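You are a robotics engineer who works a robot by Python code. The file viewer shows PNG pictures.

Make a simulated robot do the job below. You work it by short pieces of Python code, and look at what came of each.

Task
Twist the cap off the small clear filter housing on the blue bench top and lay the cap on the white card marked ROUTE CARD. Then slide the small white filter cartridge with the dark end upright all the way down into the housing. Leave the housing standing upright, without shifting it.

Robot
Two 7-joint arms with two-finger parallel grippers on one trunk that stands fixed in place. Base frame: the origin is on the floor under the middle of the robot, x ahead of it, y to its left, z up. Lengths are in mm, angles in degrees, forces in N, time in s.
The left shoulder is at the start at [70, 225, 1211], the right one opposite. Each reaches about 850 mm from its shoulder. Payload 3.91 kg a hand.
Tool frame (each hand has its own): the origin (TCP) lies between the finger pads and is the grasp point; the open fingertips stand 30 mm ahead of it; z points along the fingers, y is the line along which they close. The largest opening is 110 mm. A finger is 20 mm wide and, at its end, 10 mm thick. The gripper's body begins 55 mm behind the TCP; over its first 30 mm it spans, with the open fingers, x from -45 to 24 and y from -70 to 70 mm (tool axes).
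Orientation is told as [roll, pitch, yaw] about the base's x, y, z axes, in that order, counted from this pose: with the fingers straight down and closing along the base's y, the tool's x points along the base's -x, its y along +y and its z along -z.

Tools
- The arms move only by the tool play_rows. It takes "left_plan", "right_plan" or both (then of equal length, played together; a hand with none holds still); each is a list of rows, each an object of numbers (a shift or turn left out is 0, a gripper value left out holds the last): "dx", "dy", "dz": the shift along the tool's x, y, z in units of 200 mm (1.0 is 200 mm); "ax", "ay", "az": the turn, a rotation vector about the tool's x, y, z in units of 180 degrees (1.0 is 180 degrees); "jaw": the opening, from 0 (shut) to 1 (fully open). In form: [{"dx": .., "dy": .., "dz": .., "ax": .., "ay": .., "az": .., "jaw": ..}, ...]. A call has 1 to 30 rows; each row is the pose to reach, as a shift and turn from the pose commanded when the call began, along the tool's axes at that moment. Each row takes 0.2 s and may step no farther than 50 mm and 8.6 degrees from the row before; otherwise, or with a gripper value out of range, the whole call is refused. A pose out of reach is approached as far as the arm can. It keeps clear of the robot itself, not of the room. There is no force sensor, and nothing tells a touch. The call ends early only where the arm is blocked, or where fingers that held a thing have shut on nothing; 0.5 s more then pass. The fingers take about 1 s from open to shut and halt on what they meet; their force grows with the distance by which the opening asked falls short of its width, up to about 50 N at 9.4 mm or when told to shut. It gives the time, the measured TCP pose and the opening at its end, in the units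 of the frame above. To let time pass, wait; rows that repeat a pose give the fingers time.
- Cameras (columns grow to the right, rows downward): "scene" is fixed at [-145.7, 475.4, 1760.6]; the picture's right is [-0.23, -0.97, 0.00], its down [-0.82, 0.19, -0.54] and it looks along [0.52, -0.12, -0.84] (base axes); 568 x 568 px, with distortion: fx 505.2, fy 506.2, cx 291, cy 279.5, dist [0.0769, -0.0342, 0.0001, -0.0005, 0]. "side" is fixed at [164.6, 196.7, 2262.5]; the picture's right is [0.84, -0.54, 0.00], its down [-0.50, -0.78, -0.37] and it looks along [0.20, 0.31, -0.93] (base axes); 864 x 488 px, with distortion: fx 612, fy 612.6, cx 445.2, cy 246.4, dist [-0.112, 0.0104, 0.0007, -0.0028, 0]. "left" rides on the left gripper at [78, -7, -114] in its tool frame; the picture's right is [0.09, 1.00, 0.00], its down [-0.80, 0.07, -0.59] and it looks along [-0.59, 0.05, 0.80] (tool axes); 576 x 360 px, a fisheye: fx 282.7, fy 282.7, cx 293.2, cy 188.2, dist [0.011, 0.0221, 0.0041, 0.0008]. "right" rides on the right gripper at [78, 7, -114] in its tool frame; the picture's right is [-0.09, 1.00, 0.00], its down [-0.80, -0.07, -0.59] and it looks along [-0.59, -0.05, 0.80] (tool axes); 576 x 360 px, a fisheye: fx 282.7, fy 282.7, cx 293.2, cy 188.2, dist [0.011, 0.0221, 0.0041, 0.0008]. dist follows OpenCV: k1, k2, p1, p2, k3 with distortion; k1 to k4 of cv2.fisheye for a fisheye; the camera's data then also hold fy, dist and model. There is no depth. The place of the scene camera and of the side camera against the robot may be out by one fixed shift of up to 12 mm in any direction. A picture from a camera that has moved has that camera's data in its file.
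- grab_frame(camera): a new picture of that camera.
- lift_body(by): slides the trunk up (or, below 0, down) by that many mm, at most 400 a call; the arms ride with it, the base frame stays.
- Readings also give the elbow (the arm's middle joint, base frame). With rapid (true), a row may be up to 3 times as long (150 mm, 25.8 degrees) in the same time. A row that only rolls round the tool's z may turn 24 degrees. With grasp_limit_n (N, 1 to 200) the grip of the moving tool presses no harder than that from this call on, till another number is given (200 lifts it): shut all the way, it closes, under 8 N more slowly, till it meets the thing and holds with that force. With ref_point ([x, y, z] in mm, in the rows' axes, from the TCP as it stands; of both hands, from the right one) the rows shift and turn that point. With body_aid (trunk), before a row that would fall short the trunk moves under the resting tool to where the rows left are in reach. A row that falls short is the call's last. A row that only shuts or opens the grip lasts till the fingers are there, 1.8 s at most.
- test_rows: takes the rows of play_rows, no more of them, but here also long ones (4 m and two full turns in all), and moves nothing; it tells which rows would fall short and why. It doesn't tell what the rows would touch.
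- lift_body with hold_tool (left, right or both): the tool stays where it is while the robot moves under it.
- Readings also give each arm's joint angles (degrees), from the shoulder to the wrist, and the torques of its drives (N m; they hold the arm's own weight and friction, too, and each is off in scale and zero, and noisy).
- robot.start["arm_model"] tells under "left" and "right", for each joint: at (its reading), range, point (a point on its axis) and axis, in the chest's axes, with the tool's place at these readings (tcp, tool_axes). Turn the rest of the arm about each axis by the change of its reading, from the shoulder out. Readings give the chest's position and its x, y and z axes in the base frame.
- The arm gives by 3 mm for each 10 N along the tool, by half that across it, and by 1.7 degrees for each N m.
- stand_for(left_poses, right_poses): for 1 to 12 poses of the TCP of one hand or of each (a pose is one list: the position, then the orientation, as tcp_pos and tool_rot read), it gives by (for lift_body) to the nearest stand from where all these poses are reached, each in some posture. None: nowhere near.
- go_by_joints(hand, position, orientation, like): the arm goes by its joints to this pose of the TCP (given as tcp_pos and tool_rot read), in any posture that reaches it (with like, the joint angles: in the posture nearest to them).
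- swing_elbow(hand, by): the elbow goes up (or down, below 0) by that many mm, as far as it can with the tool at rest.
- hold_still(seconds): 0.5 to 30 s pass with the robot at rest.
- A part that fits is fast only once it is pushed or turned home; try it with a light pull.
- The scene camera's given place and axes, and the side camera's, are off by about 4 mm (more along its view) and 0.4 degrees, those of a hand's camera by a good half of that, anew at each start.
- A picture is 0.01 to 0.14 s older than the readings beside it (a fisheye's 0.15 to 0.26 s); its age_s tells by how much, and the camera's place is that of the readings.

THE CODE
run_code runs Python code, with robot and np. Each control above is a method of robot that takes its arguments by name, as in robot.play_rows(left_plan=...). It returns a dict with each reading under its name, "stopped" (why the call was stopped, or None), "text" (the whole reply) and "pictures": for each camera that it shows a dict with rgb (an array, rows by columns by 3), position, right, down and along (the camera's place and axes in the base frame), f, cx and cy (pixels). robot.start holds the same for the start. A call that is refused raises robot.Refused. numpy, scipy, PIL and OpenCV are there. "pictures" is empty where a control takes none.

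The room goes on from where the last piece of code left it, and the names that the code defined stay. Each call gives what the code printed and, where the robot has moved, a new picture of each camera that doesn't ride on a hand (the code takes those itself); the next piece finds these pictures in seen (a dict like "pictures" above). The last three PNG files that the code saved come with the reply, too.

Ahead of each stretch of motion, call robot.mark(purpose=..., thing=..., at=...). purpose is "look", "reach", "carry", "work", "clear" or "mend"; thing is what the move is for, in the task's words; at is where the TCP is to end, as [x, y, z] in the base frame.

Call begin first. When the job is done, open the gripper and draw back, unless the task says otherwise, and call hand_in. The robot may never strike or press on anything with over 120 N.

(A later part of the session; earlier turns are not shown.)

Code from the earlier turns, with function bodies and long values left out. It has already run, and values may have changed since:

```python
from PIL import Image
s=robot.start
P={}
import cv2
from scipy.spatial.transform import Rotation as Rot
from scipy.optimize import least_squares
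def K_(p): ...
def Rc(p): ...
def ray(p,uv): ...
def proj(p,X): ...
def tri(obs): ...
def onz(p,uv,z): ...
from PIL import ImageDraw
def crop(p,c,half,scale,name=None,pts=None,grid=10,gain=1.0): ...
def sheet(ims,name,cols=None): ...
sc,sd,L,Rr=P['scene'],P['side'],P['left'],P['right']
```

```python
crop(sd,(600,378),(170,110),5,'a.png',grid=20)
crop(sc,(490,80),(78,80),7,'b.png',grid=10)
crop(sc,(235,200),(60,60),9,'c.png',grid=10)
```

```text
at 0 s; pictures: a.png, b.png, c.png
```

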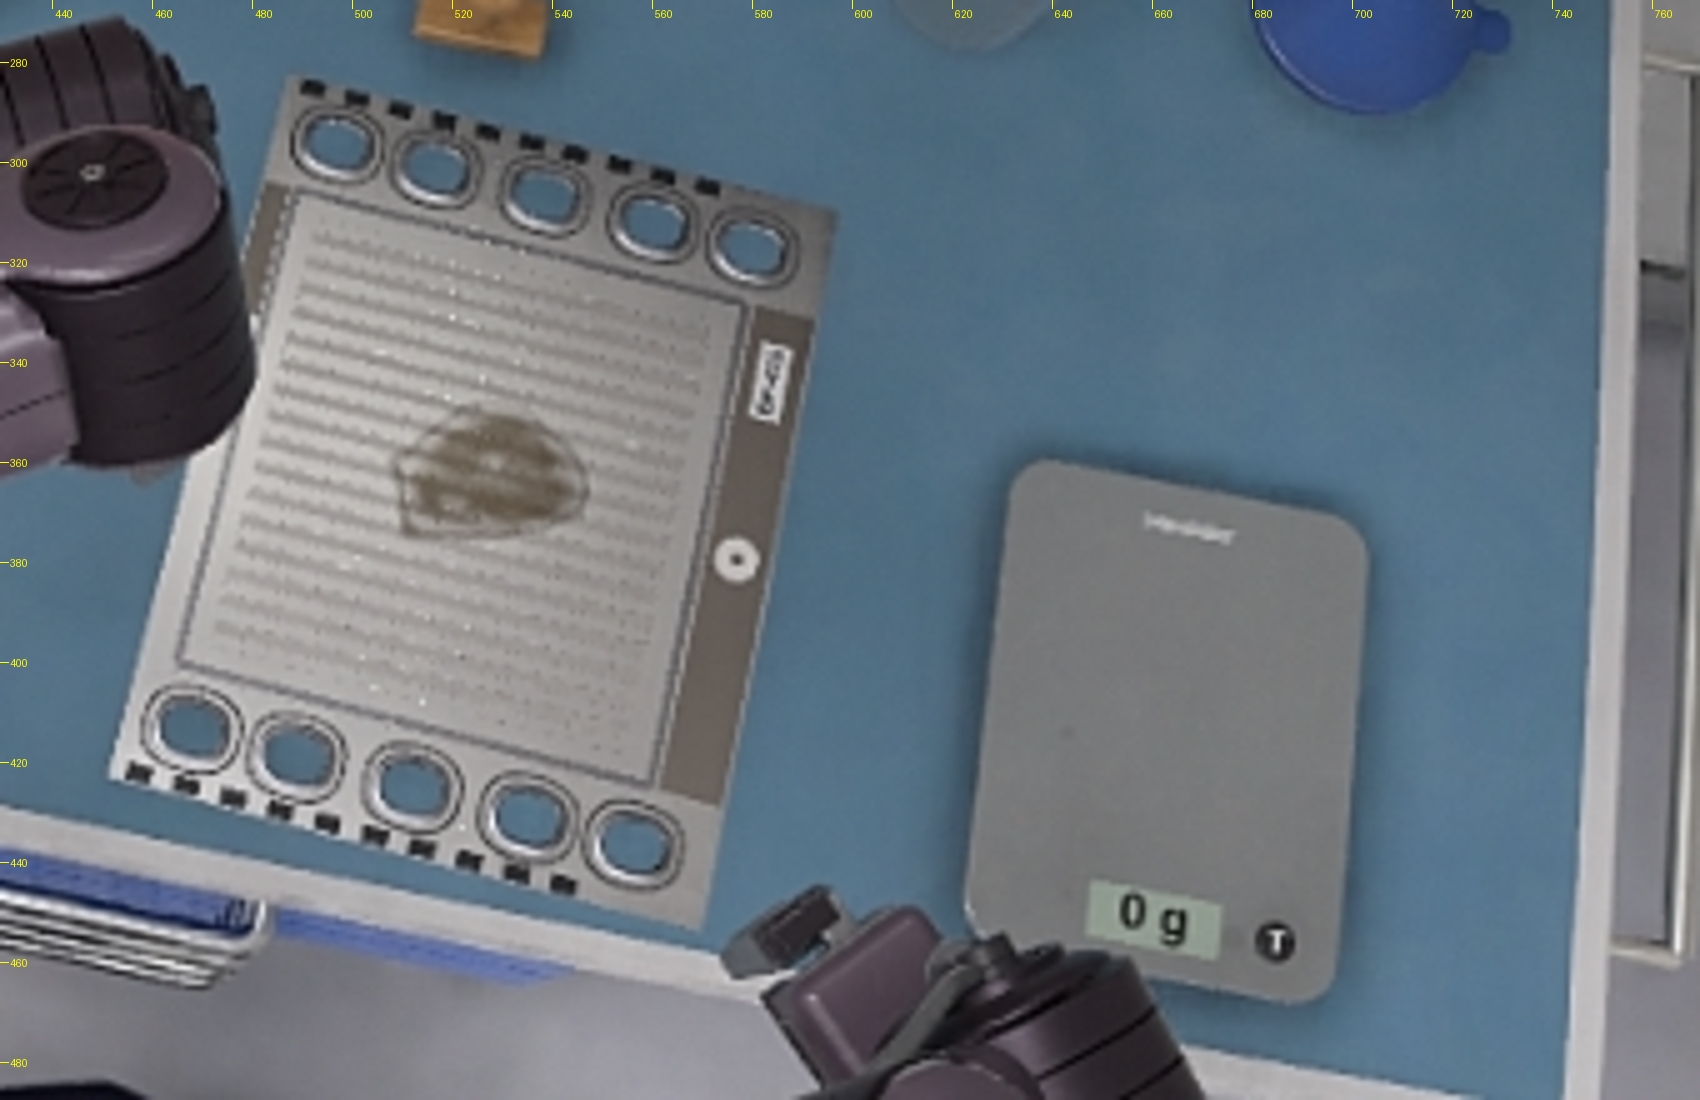

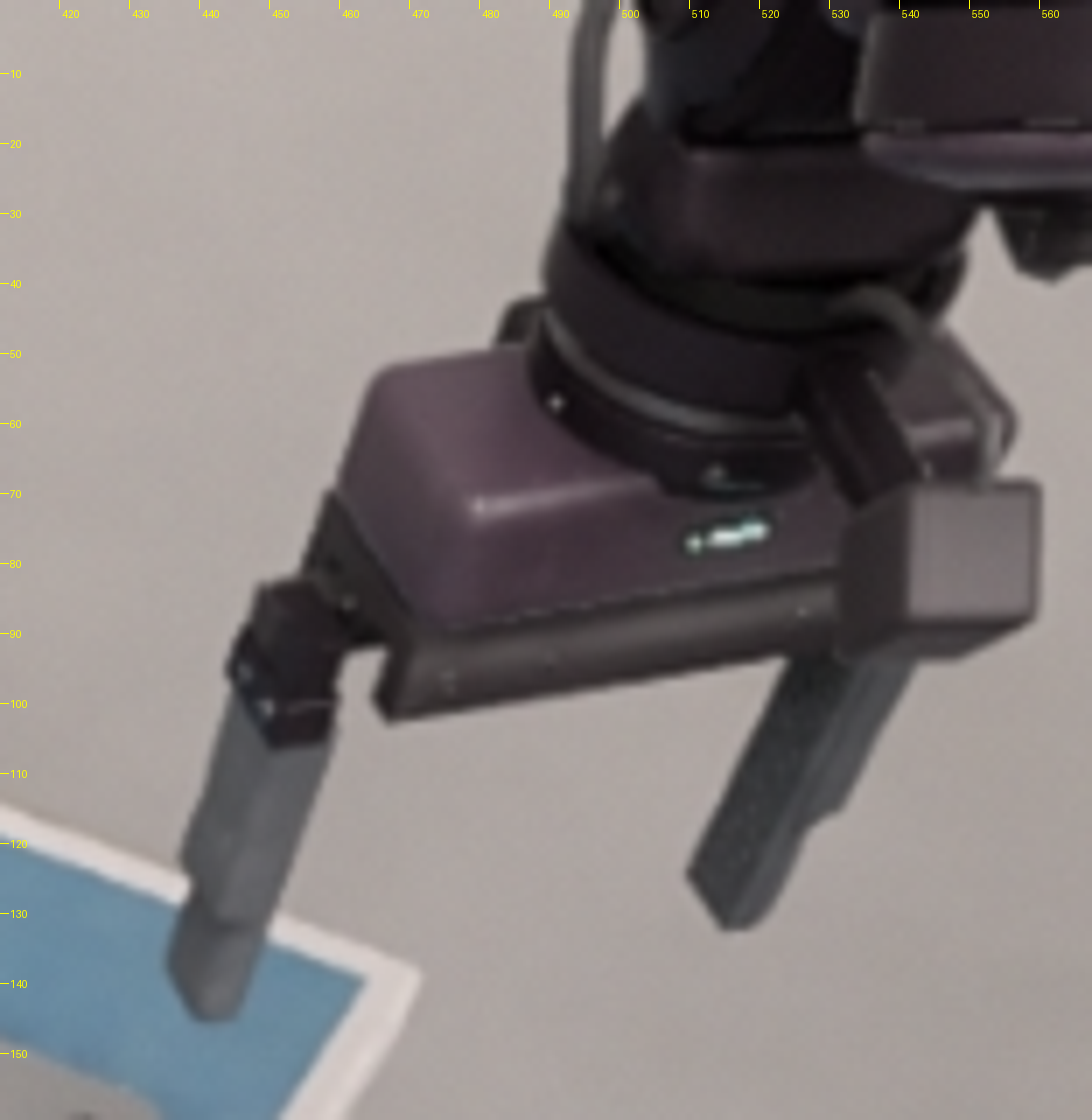

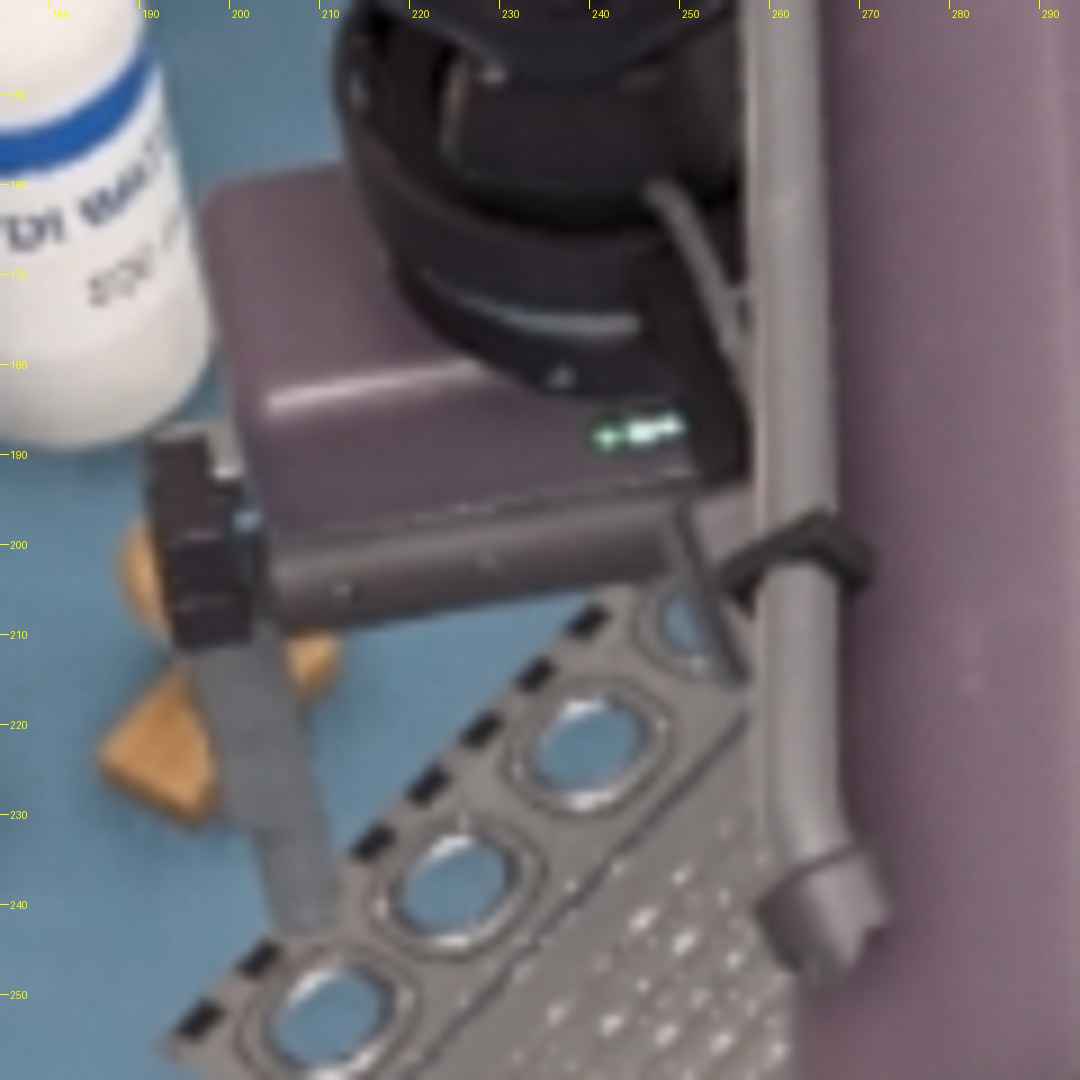

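```python
def cv(x0,y0,s): return lambda x,y:(x0+x/s-.5,y0+y/s-.5)
l_=cv(110,0,5); r_=cv(304,0,5); c_=cv(180,80,5); d_=cv(430,268,5); d4=cv(300,140,4); c4=cv(0,0,4); c7=cv(412,0,7)
R0=np.diag([-1.,1,-1])
def Rtool(rpy): return Rot.from_euler('xyz',rpy,degrees=True).as_matrix()@R0
def rpy_of(R): return Rot.from_matrix(R@R0.T).as_euler('xyz',degrees=True)
def pose(r,h): return np.array(r[h+'_tcp_pos'],float),Rtool(r[h+'_tool_rot'])
pl,Rl=pose(s,'left'); pr,Rrr=pose(s,'right')
tips=np.array([[10,-55,30],[-10,-55,30],[10,55,30],[-10,55,30.]])
print(proj(L,pl+tips@Rl.T).round(1),[l_(431,640),l_(444,780),l_(1438,718),l_(1396,860)])
print(proj(Rr,pr+tips@Rrr.T).round(1),[(196.5,144.5),(204.5,173),r_(445,643),r_(426,785)])
print(proj(sc,pr+tips@Rrr.T).round(1),[c7(725,930),c7(687,875)])
print(proj(sc,pl+tips@Rl.T).round(1))
F={
'B1':dict(side=d_(337,146),left=l_(1055,828),right=r_(978,572),scene=c_(158,866)),
'B2':dict(side=d_(436,169),left=l_(950,893),right=r_(900,641),scene=c_(228,794)),
'B3':dict(side=d_(544,197),left=l_(843,961),right=r_(810,713),scene=c_(301,719)),
'B4':dict(side=d_(652,224),left=l_(742,1023),right=r_(721,786)),
'B5':dict(side=d_(752,250),left=l_(657,1075)),
'F1':dict(side=d_(192,729),left=l_(532,219)),
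'F2':dict(side=d_(296,757),left=l_(425,318),right=r_(552,110)),
'F3':dict(side=d_(413,787),left=l_(320,423),right=r_(443,206)),
'F4':dict(side=d_(528,817),left=l_(227,520),right=r_(333,303)),
'F5':dict(side=d_(633,844),left=l_(153,604),right=r_(234,392),scene=c_(964,857)),
'D1':dict(side=d_(312,89),left=l_(1131,852),right=r_(1027,589),scene=c_(86,866)),
'D2':dict(side=d_(139,773),left=l_(521,123)),
'D3':dict(side=d_(563,884),left=l_(146,512),right=r_(242,297)),
'W':dict(side=d_(736,559),right=r_(421,670)),
'T':dict(side=d_(1275,942),scene=c_(1221,413),right=(258,186.5),left=(86.5,205)),
'corner':dict(scene=c_(1421,297),right=(208.5,208)),
'knob':dict(side=d4(916,497),left=l_(1063,1128),right=r_(1022,825)),
'bcap':dict(side=d4(1120,259),scene=c4(667,455)),
'c1':dict(scene=(158.3,371.2),side=(379.4,304.8),left=(423,44.5),right=r_(1318,47)),
'c2':dict(scene=(190.5,344),left=(381,61.7),right=r_(1198,124)),
'cap':dict(scene=(118.5,297),side=(409.5,252.3),left=(451.5,136.7)),
'fit':dict(scene=(139.3,324.8),side=(398.7,275.8),left=(437.2,97.6)),
'cart':dict(scene=(66.8,199.7),right=(568.2,182.3)),
'ink1':dict(scene=c4(493,799),side=d4(877,250),right=r_(1128,908)),
'ink2':dict(scene=c4(360,925),side=d4(711,217),right=r_(1271,783)),
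}
def adj(p,d):
    q=dict(p); q['position']=np.array(p['position'])+d[:3]; M=Rot.from_rotvec(np.radians(d[3:6])).as_matrix()
    for k in('right','down','along'): q[k]=M@np.array(p[k])
    return q
cams=['scene','side','left','right']; names=list(F)
X0=np.array([tri([(P[c],uv) for c,uv in F[n].items()])[0] for n in names])
flat=[n for n in names if n[0] in 'BFD']
def res(x):
    D=x[:24].reshape(4,6); sh=x[24:27]; X=x[28:].reshape(-1,3); zt=x[27]; out=[]
    Q={c:adj(P[c],D[i]) for i,c in enumerate(cams)}
    for n,Xi in zip(names,X):
        for c,uv in F[n].items(): out+=list((proj(Q[c],Xi)[0]-uv)/0.4)
        if n in flat: out.append((Xi[2]-zt-1.5)/0.7)
        if n in('c1','c2','corner'): out.append((Xi[2]-zt)/0.7)
    for i in range(4):
        out+=list((D[i,:3]-(sh if i<2 else 0))/(4 if i<2 else 1.5))+list(D[i,3:]/(0.3 if i<2 else 0.18))
    out+=list(sh/6)
    out+=list(((proj(Q['scene'],pr+tips[:2]@Rrr.T)-np.array([c7(725,930),c7(687,875)]))/1.0).ravel())
    return np.array(out)
sol=least_squares(res,np.r_[np.zeros(27),865,X0.ravel()],loss='soft_l1')
D=sol.x[:24].reshape(4,6); print(D.round(2),sol.x[24:28].round(1),np.sqrt(np.mean(sol.fun**2)))
Q={c:adj(P[c],D[i]) for i,c in enumerate(cams)}
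XX=dict(zip(names,sol.x[28:].reshape(-1,3)))
for n in names: print(n,XX[n].round(1),{c:(proj(Q[c],XX[n])[0]-uv).round(1).tolist() for c,uv in F[n].items()})
```

```text
[[195.6 128.5]
 [198.5 158.4]
 [385.1 142.9]
 [377.1 171.3]] [(195.7, 127.5), (198.3, 155.5), (397.1, 143.1), (388.7, 171.5)]
[[198.  144.7]
 [206.3 172.8]
 [386.9 129.8]
 [384.3 159.7]] [(196.5, 144.5), (204.5, 173), (392.5, 128.1), (388.7, 156.5)]
[[522.7 137.1]
 [516.7 128.3]
 [454.5 149.4]
 [449.4 140.4]] [(515.0714285714286, 132.35714285714286), (509.6428571428571, 124.5)]
[[297.7 233.4]
 [294.5 223. ]
 [223.7 247.3]
 [221.5 236.5]]
[[-7.05 -4.81 -2.   -0.34  0.26 -0.05]
 [-3.52 -4.61 -0.23 -0.04 -0.02 -0.15]
 [ 1.82 -0.07 -2.69  0.06  0.01  0.06]
 [-0.8   2.5   0.83  0.06 -0.41  0.11]] [ -4.3  -4.   -0.9 861.1] 0.48002600910099963
B1 [500.7 486.5 862.4] {'side': [-0.1, -0.1], 'left': [-0.0, 0.2], 'right': [0.2, 0.1], 'scene': [0.4, 0.2]}
B2 [533.5 450.9 862.4] {'side': [-0.2, 0.1], 'left': [0.2, 0.2], 'right': [0.0, -0.2], 'scene': [0.3, -0.3]}
B3 [569.  411.6 862.2] {'side': [-0.2, -0.1], 'left': [0.0, -0.1], 'right': [0.2, -0.0], 'scene': [0.4, -0.8]}
B4 [604.5 372.  862.6] {'side': [0.0, 0.0], 'left': [0.1, -0.0], 'right': [-0.1, 0.0]}
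B5 [637.  335.5 862.6] {'side': [0.0, -0.0], 'left': [-0.0, -0.0]}
F1 [291.3 297.2 862.5] {'side': [-0.1, -0.1], 'left': [-0.1, 0.0]}
F2 [323.8 261.3 862.5] {'side': [0.1, -0.1], 'left': [-0.0, 0.1], 'right': [-0.0, -0.2]}
F3 [359.6 221.8 862.5] {'side': [-0.1, -0.1], 'left': [-0.1, 0.1], 'right': [-0.0, -0.1]}
F4 [394.9 182.2 862.5] {'side': [-0.0, 0.1], 'left': [-0.0, 0.1], 'right': [0.1, 0.0]}
F5 [427.2 146.3 862.6] {'side': [0.1, 0.2], 'left': [-0.1, -0.2], 'right': [0.1, 0.2], 'scene': [-0.2, 0.0]}
D1 [507.8 516.9 862.7] {'side': [0.1, -0.4], 'left': [0.1, -0.1], 'right': [-0.1, -0.1], 'scene': [0.2, 0.0]}
D2 [260.9 293.7 862.6] {'side': [0.0, 0.1], 'left': [0.0, 0.0]}
D3 [391.6 149.7 862.5] {'side': [0.3, 0.0], 'left': [0.0, 0.1], 'right': [0.1, -0.2]}
W [542.2 222.7 862.7] {'side': [0.1, -0.0], 'right': [0.0, -0.1]}
T [636.5 -48.5 880.4] {'side': [0.0, -0.1], 'scene': [0.2, -0.4], 'right': [0.1, -0.1], 'left': [0.1, -0.3]}
corner [ 703.5 -183.7  861.2] {'scene': [-0.2, 0.4], 'right': [-0.2, 0.3]}
knob [593.3 498.5 924.5] {'side': [-0.0, 0.1], 'left': [0.0, -0.2], 'right': [0.0, 0.4]}
bcap [ 729.7  520.5 1051.3] {'side': [0.1, 0.2], 'scene': [-0.2, -0.0]}
c1 [255.1 622.7 861.6] {'scene': [-0.1, 0.3], 'side': [-0.2, -0.2], 'left': [-0.3, 0.0], 'right': [-0.3, 0.1]}
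c2 [297.2 558.1 861.4] {'scene': [-0.3, 0.0], 'left': [0.0, 0.0], 'right': [-0.6, -0.1]}
cap [369.9 661.8 960.5] {'scene': [0.1, -0.0], 'side': [-0.1, -0.2], 'left': [-0.1, -0.0]}
fit [323.8 636.8 926.9] {'scene': [-0.1, 0.1], 'side': [0.2, 0.2], 'left': [0.1, 0.0]}
cart [665.4 763.9 918.4] {'scene': [0.0, 0.1], 'right': [0.0, 0.1]}
ink1 [689.2 660.  868.1] {'scene': [0.0, 0.0], 'side': [0.1, -0.1], 'right': [0.1, -0.1]}
ink2 [612.6 735.2 869.4] {'scene': [-0.2, 0.0], 'side': [0.0, 0.3], 'right': [0.0, 0.2]}
at 0 s; pictures: none, as the robot has not moved
```

```python
def circ(c,r,z,n=60):
    t=np.linspace(0,2*np.pi,n,endpoint=False); return np.c_[c[0]+r*np.cos(t),c[1]+r*np.sin(t),np.full(n,z)]
H=XX['cap'][:2].copy(); ZT=861.1
mod=np.r_[circ(H,27,960.5),circ(H,27,940),circ(H,33,ZT)]
sheet([crop(Q[c],cc,35,9,pts=proj(Q[c],mod)) for c,cc in [('scene',(125,310)),('side',(411,262)),('left',(440,125))]],'a.png')
C=XX['cart'][:2].copy()
mod=np.r_[circ(C,20,918.4,40),circ(C,20,ZT,40)]
sheet([crop(Q[c],cc,35,9,pts=proj(Q[c],mod)) for c,cc in [('scene',(71,208)),('side',(488,180)),('right',(550,177))]],'b.png')
def plane(p,a,b):
    o,d1=ray(p,a);_,d2=ray(p,b);n=np.cross(d1,d2);return o,n/np.linalg.norm(n)
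def hit(p,uv,pl):
    o,d=ray(p,uv);return (o+d*((pl[0]-o)@pl[1])/(d@pl[1])).round(1)
pl_top=plane(Q['side'],(453,160.5),(522,172.5))
print('shelf top edge',hit(Q['scene'],c4(0,455),pl_top),hit(Q['scene'],c4(620,0),pl_top))
pl_b=plane(Q['side'],(453,166.3),(522,179))
print('shelf low edge',hit(Q['scene'],c4(0,522),pl_b),hit(Q['scene'],c4(705,0),pl_b))
print('bench back',onz(Q['scene'],c4(0,1105),ZT),onz(Q['scene'],c4(825,362),ZT))
card=np.array([onz(Q['scene'],uv,ZT+.5) for uv in [(158.3,371.2),(190.5,344),(235.7,389.2),(203,419.8)]]);print(card,card.mean(0))
AM=s['arm_model']
def fk(h,q,chest=None,full=False):
    m=AM[h]; R=np.eye(3); t=np.zeros(3); pts=[]
    for i in range(7):
        a=np.array(m['axis'][i]);a=a/np.linalg.norm(a);p=np.array(m['point'][i]); pts.append(R@p+t)
        Ri=Rot.from_rotvec(a*np.radians(q[i]-m['at'][i])).as_matrix()
        t=t+R@(p-Ri@p); R=R@Ri
    CA=np.array(s['chest axes']).T; cp=np.array(s['chest position'] if chest is None else chest)
    pos=CA@(R@np.array(m['tcp'])+t)+cp; RR=CA@R@np.array(m['tool_axes']).T
    if full: return pos,RR,np.array(pts)@CA.T+cp
    return pos,RR
print(fk('left',s['left_joint angles'],full=True))
for h in('left','right'):
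    sh_=fk(h,s[h+'_joint angles'],full=True)[2][1]
    lo,hi=np.array(AM[h]['range']).T
    r=least_squares(lambda q:[1500-np.linalg.norm(fk(h,q)[0]-sh_)],np.array([50,50,0,30,0,0,0.]),bounds=(lo,hi))
    print(h,'max reach',1500-r.fun,r.x.round(),'housing',np.linalg.norm(H-sh_[:2]),'cart',np.linalg.norm(C-sh_[:2]))
```

```text
shelf top edge [ 393.1  684.9 1351.5] [ 597.6  489.2 1348.6]
shelf low edge [ 384.1  691.7 1336. ] [ 622.   459.6 1332. ]
bench back [540.7 916.2 861.1] [1036.7  420.1  861.1]
[[255.6 622.5 861.6]
 [297.  557.7 861.6]
 [187.7 488.4 861.6]
 [145.9 554.1 861.6]] [221.55  555.675 861.6  ]
(array([ 303.26180007,  413.91716881, 1199.90656715]), array([[-1.00000907e+00, -2.25593160e-04,  1.01357097e-03],
       [-2.39094645e-04,  1.00000466e+00, -1.08979133e-04],
       [-1.01378432e-03, -1.09572286e-04, -1.00001377e+00]]), array([[  71.2015    ,  154.60114   , 1210.84237   ],
       [  71.202     ,  224.60152   , 1210.90937   ],
       [  45.26372806,  279.91472277, 1276.97872983],
       [   3.75767458,  410.29406392, 1437.55537783],
       [ 284.46902453,  357.17416158, 1435.1584919 ],
       [ 303.05322432,  413.89386997, 1389.9093353 ],
       [ 303.11096003,  413.95587634, 1334.90840214]]))
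left max reach [851.12114198] [34. 53. -2.  7.  0. -3. -0.] housing 529.4384577446128 cart 802.4172741976015
right max reach [851.32720991] [62. 82. -0.  7.  0. -3. -0.] housing 936.0854867539255 cart 1153.9960331880568
at 0 s; pictures: a.png, b.png
```

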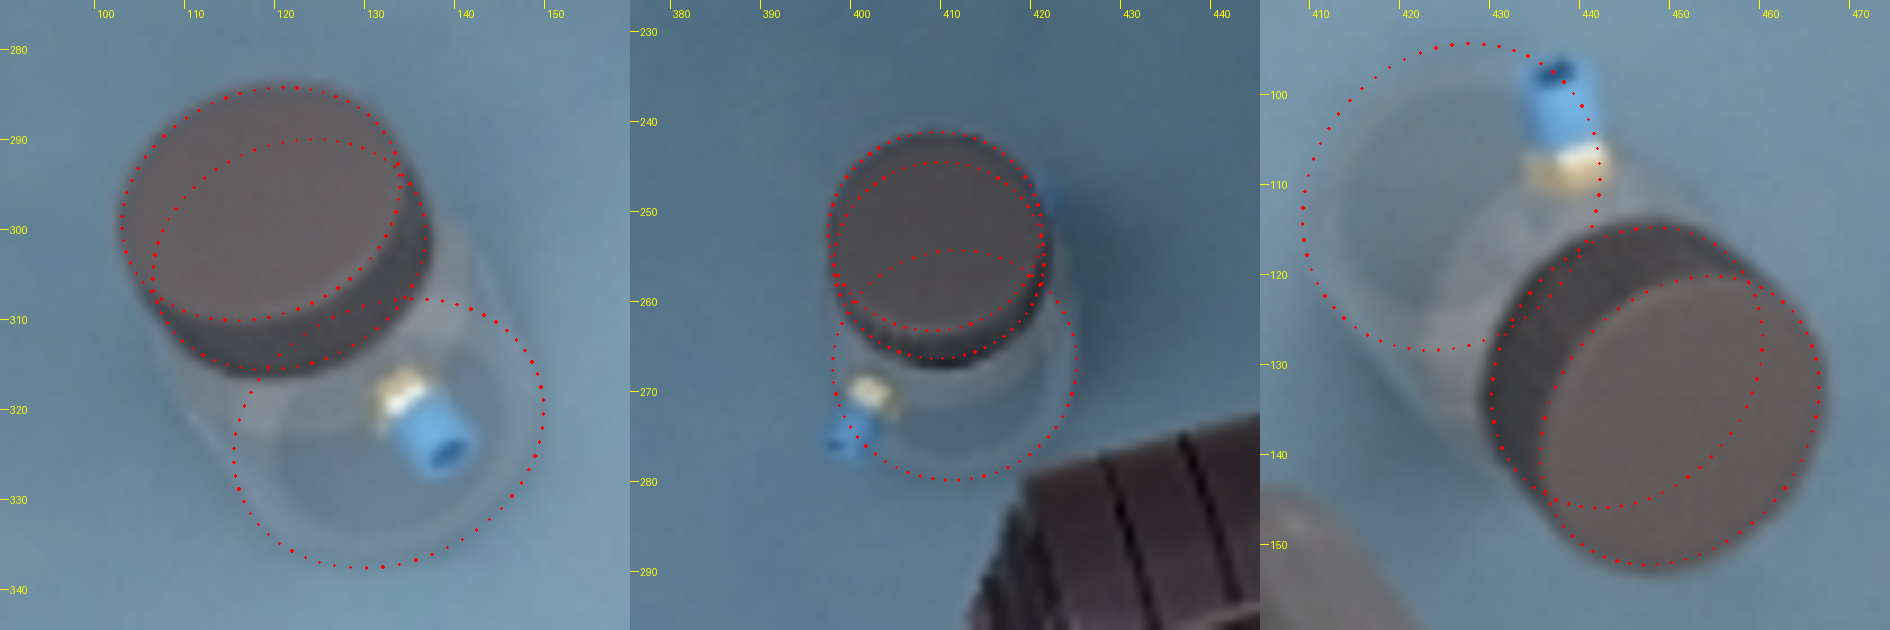

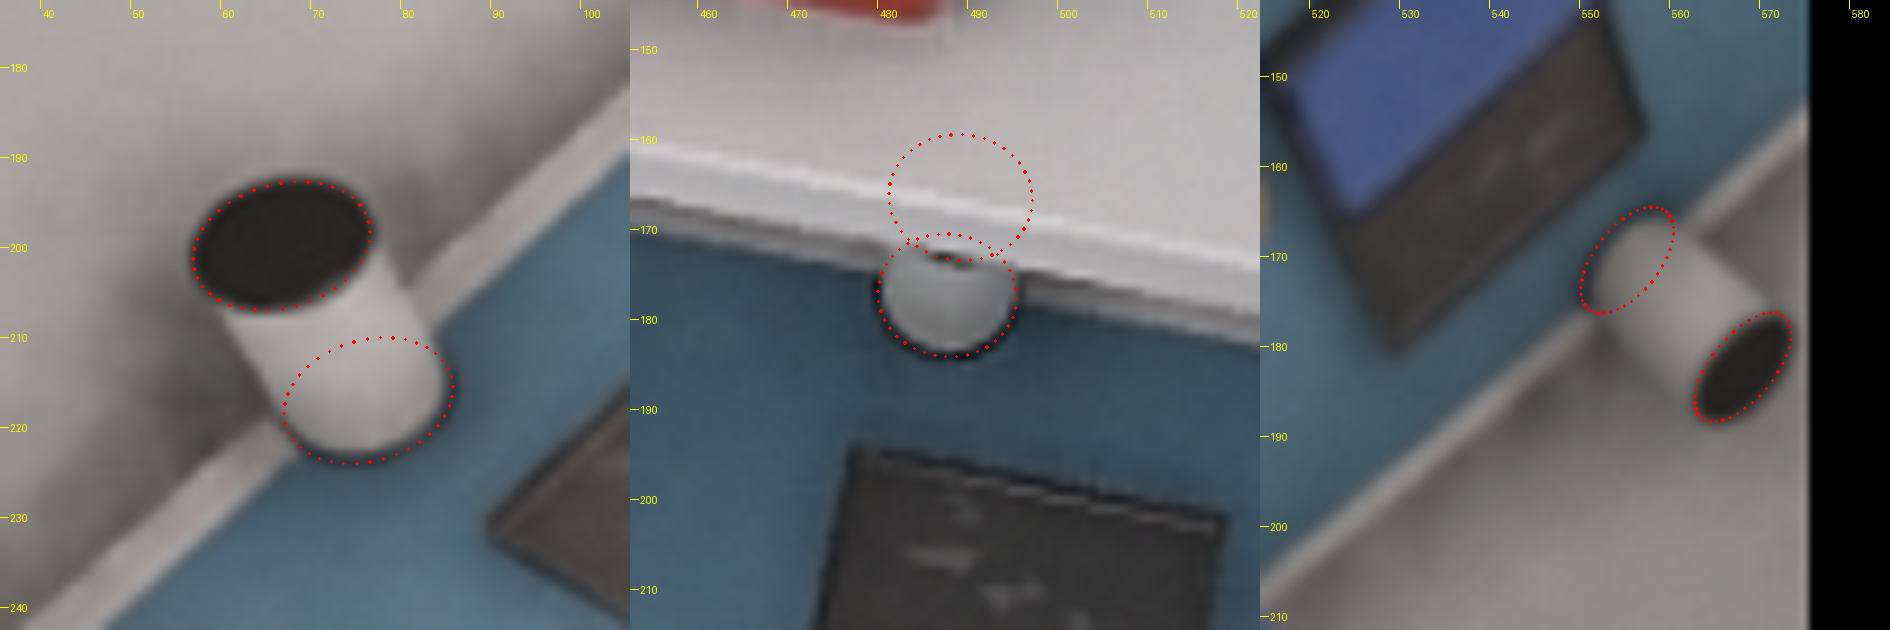

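```python
def ik(h,pos,R,q0,chest=None,w=0.02):
    lo,hi=np.array(AM[h]['range']).T; q0=np.clip(q0,lo+.01,hi-.01)
    def f(q):
        p,RR=fk(h,q,chest); return np.r_[p-pos,300*Rot.from_matrix(RR@R.T).as_rotvec(),w*(q-q0)]
    r=least_squares(f,q0,bounds=(lo,hi)); return r.x,np.linalg.norm(r.fun[:6])
CMD={'left':[pl.copy(),Rtool([0,0,0])],'right':[pr.copy(),Rtool([0,0,0])]}
def rows_for(h,path):
    p0,Rz=CMD[h]; rows=[]
    for it in path:
        p,R=it[0],it[1]; d=Rz.T@(np.array(p)-p0)/200; a=Rot.from_matrix(Rz.T@R).as_rotvec()/np.pi
        row=dict(dx=float(d[0]),dy=float(d[1]),dz=float(d[2]),ax=float(a[0]),ay=float(a[1]),az=float(a[2]))
        if len(it)>2 and it[2] is not None: row['jaw']=float(np.clip(it[2]/110,0,1))
        rows.append(row)
    return rows
def steps(h,path):
    ps=[CMD[h]]+list(path)
    return max(np.linalg.norm(np.array(b[0])-a[0]) for a,b in zip(ps,ps[1:])).round(1),max(np.degrees(Rot.from_matrix(a[1].T@b[1]).magnitude()) for a,b in zip(ps,ps[1:])).round(1)
def show(r,h='left'):
    print('t',r['clock'],'stopped',r['stopped'],'| pos',r[h+'_tcp_pos'],'rot',r[h+'_tool_rot'],'w',r[h+'_gripper_width'],'\n q',r[h+'_joint angles'],'\n tau',r[h+'_joint torques'],'elbow',r[h+'_elbow'],'chest',r['chest position'],'\n cmd',CMD[h][0].round(1),rpy_of(CMD[h][1]).round(1))
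LOG=[]
def play(h,path,**kw):
    global last
    r=robot.play_rows(**{h+'_plan':rows_for(h,path)},**kw); last=r; LOG.append(r)
    CMD[h]=[np.array(path[-1][0],float),path[-1][1]]
    if r['stopped']: print('STOPPED',r['text'])
    show(r,h); return r
def bez(ps,t):
    ps=[np.array(p,float) for p in ps]
    while len(ps)>1: ps=[a+(b-a)*t for a,b in zip(ps,ps[1:])]
    return ps[0]
nS=np.array([0.691,0.723,0])
hov=np.r_[H,1015]
N=28
for yawE in(-210,):
    path=[(bez([pl,[325,500,1060],[355,610,1040],hov],k/N),Rtool([0,0,yawE*k/N]),110-(110-85)*k/N) for k in range(1,N+1)]
    q=np.array(s['left_joint angles'])
    for k,(p,R,_) in enumerate(path):
        q,e=ik('left',p,R,q); pts=fk('left',q,full=True)[2]
        if k%3==0: print(k,p.round(),q.round(),round(e,1),'elb',pts[3].round(),'J5 n,z',(pts[4]@nS).round(),pts[4][2].round(),'J6',(pts[5]@nS).round(),pts[5][2].round())
print(steps('left',path))
print(robot.test_rows(left_plan=rows_for('left',path))['text'])
print(robot.test_rows(left_plan=rows_for('left',path[:14]))['text'])
```

```text
0 [ 308.  425. 1184.] [ 21. 141.  -8. 118. -81.  50. 101.] 0.0 elb [   8.  416. 1434.] J5 n,z 468.0 1422.0 J6 521.0 1374.0
3 [ 315.  454. 1146.] [ 19. 139. -15. 117. -75.  45.  78.] 0.0 elb [  16.  426. 1427.] J5 n,z 498.0 1389.0 J6 545.0 1336.0
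6 [ 322.  483. 1115.] [ 16. 138. -21. 114. -68.  41.  54.] 0.0 elb [  30.  430. 1426.] J5 n,z 527.0 1361.0 J6 571.0 1305.0
9 [ 329.  512. 1090.] [ 11. 138. -26. 110. -62.  40.  30.] 0.0 elb [  48.  432. 1427.] J5 n,z 556.0 1337.0 J6 598.0 1280.0
12 [ 337.  541. 1070.] [  5. 138. -29. 106. -55.  40.   6.] 0.0 elb [  70.  432. 1429.] J5 n,z 582.0 1317.0 J6 624.0 1260.0
15 [ 344.  570. 1054.] [ -2. 139. -32. 101. -47.  42. -16.] 0.0 elb [  95.  430. 1429.] J5 n,z 606.0 1300.0 J6 650.0 1244.0
18 [ 352.  597. 1042.] [ -9. 140. -34.  95. -39.  45. -38.] 0.0 elb [ 120.  428. 1427.] J5 n,z 628.0 1285.0 J6 674.0 1232.0
21 [ 358.  621. 1032.] [-15. 140. -36.  90. -31.  48. -57.] 0.0 elb [ 145.  426. 1422.] J5 n,z 647.0 1272.0 J6 697.0 1222.0
24 [ 365.  643. 1023.] [-21. 141. -39.  85. -21.  51. -76.] 0.0 elb [ 167.  425. 1414.] J5 n,z 663.0 1261.0 J6 717.0 1213.0
27 [ 370.  662. 1015.] [-27. 141. -41.  81. -12.  53. -94.] 0.0 elb [ 186.  425. 1403.] J5 n,z 677.0 1250.0 J6 734.0 1205.0
(np.float64(17.1), np.float64(7.5))
left hand would fall short: row 25, 26, 27, 28 (row 25: joint 5, 7 at its end (1 is at the shoulder); short by 1.0 mm and 75.0 degrees; another posture of the arm reaches the last pose; with body_aid the robot looks for a place from which the rows are in reach)
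every row is in reach
at 0 s; pictures: scene, side
```

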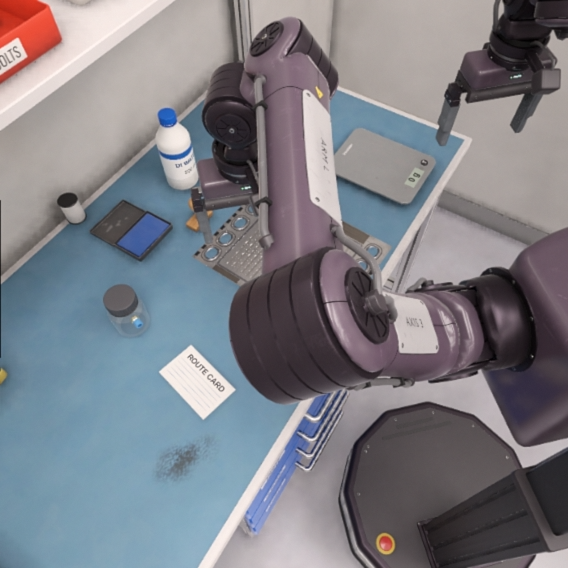

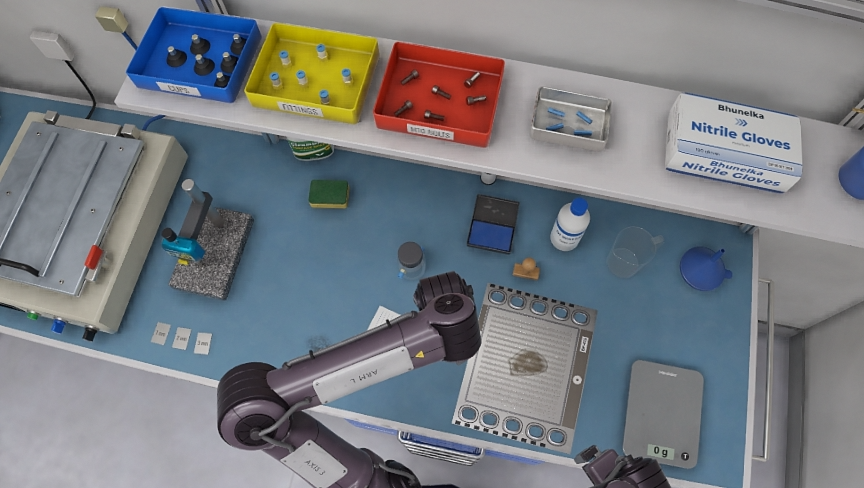

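```python
N=36
full=[(bez([pl,[325,500,1060],[355,610,1040],hov],k/N),Rtool([0,0,-280*k/N]),None) for k in range(1,N+1)]
seg=full[:23]
t=robot.test_rows(left_plan=rows_for('left',seg))['text']; print(t,steps('left',seg))
VIEWS=[(s,P['left'])]
def snap(cam='left'):
    r=robot.grab_frame(camera=cam); return r,r['pictures'][cam]
if t.startswith('every'):
    robot.mark(purpose='reach',thing='cap of the filter housing',at=[370,662,973])
    r=play('left',seg)
    r1,p1=snap(); VIEWS.append((r1,p1)); print(r1['text'])
    crop(p1,(288,180),(288,180),3,'a.png',grid=20)
```

```text
every row is in reach (np.float64(13.4), np.float64(7.8))
t 5.8 stopped None | pos [346.2, 583.8, 1047.1] rot [0.0, -0.2, -178.9] w 110.0 
 q [-0.7, 134.5, -29.9, 97.5, -53.5, 40.2, -79.8] 
 tau [7.04, 15.38, 5.35, -6.31, 0.02, -0.02, -0.05] elbow [91.5, 445.8, 1413.2] chest [2.1, 2.6, 1210.3] 
 cmd [ 349.1  586.9 1045.9] [   0.     0.  -178.9]
taken
at 6 s; pictures: scene, side, a.png
```

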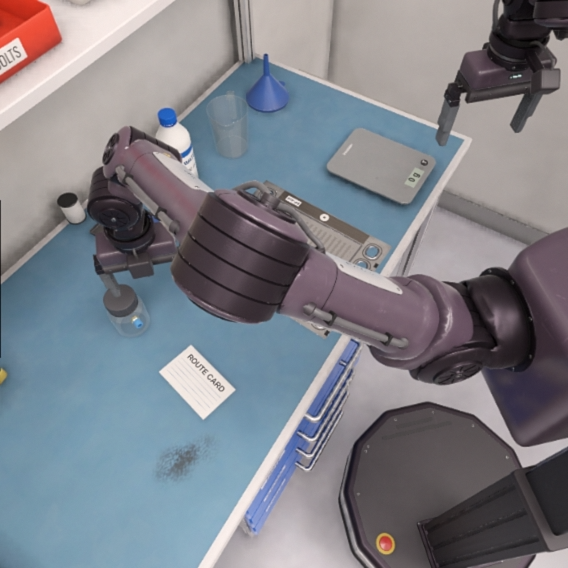

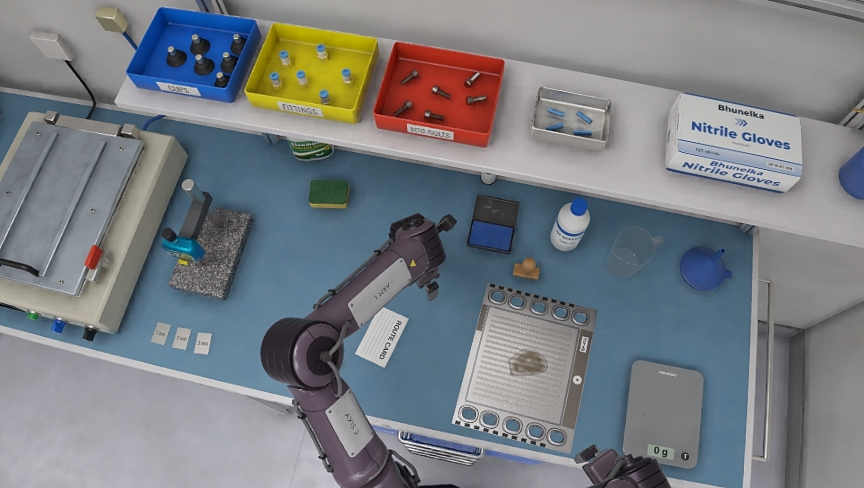

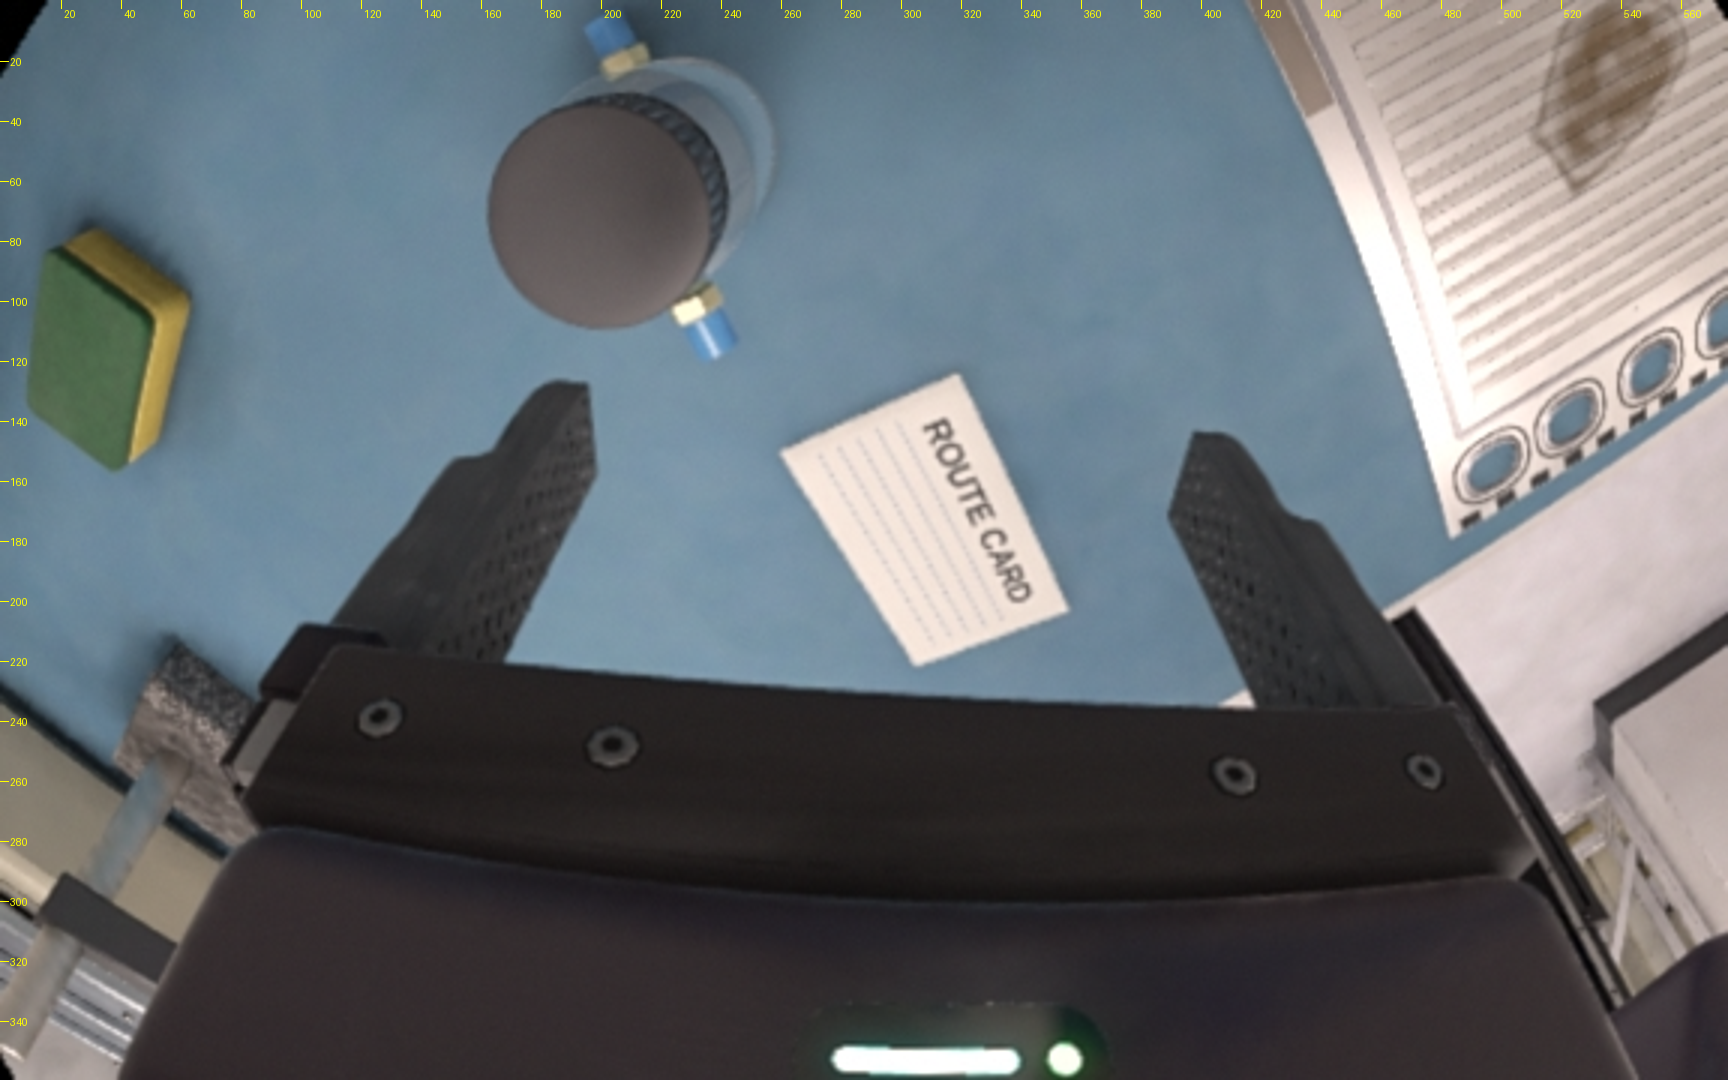

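```python
print(last['text']); print(r1.keys()); print({a:b for a,b in p1.items() if a!='rgb'})
print(fk('left',last['left_joint angles'],last['chest position'])[0], fk('left',last['left_joint angles'])[0])
print(fk('right',s['right_joint angles'])[0])
for rr,pp in((s,P['left']),(last,p1)):
    p_,R_=pose(rr,'left'); print(R_.T@(pp['position']-p_), (Rc(pp)@R_).round(4))
_,p1b=snap(); print(p1b['position'],p1b['age_s'],np.abs(p1b['rgb'].astype(int)-p1['rgb']).mean())
mod=np.r_[circ(H,27,960.5),circ(H,27,939),circ(H,33,ZT),card,[XX[n] for n in('F1','F2','F3','D2')]]
crop(p1b,(288,180),(288,180),3,'a.png',grid=20,pts=proj(p1b,mod))
```

```text
clock: 5.8
left_tcp_pos: [346.2, 583.8, 1047.1]
left_tool_rot: [0.0, -0.2, -178.9]
left_gripper_width: 110.0
left_joint angles: [-0.7, 134.5, -29.9, 97.5, -53.5, 40.2, -79.8]
left_joint torques: [7.04, 15.38, 5.35, -6.31, 0.02, -0.02, -0.05]
left_elbow: [91.5, 445.8, 1413.2]
right_tcp_pos: [372.9, 46.4, 1242.3]
right_tool_rot: [0.0, 0.1, -0.1]
right_gripper_width: 109.9
right_joint angles: [150.1, 2.8, -104.0, 88.2, -83.9, 60.2, 170.9]
right_joint torques: [10.98, 6.55, 3.92, -6.78, -0.01, 0.01, 0.0]
right_elbow: [223.3, -220.2, 1468.4]
left joints allow a turn about the tool's z of: [100.0, -260.0]
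trunk travel left (down, up): [-706.0, 234.0]
chest position: [2.1, 2.6, 1210.3]
chest axes: [[1.0, 0.0, -0.0027], [0.0, 1.0, -0.0024], [0.0027, 0.0024, 1.0]]
dict_keys(['stopped', 'text', 'taken', 'pictures'])
{'position': array([ 423.3,  592. , 1160.9]), 'right': array([ 0.1066, -0.9943, -0.0018]), 'down': array([-0.7979, -0.0866,  0.5966]), 'along': array([-0.5933, -0.0622, -0.8025]), 'f': 282.7, 'cx': 293.2, 'cy': 188.2, 'fy': 282.7, 'dist': array([0.011 , 0.0221, 0.0041, 0.0008]), 'model': 'fisheye', 'age_s': 0.181}
[ 342.10133442  582.02650025 1049.69876778] [ 344.20133442  581.32650025 1050.09876778]
[ 370.88436701   43.47535048 1242.81804183]
[  77.9          -5.29791247 -113.39092611] [[ 0.0869  0.9962 -0.002 ]
 [-0.8018  0.0687 -0.5936]
 [-0.5913  0.0532  0.8047]]
[  76.84550371   -6.71836603 -114.06893581] [[ 0.0875  0.9962  0.0015]
 [-0.8015  0.0713 -0.5938]
 [-0.5916  0.0508  0.8046]]
[ 423.3  592.  1160.9] 0.181 8.97654642489712
at 6 s; pictures: a.png
```

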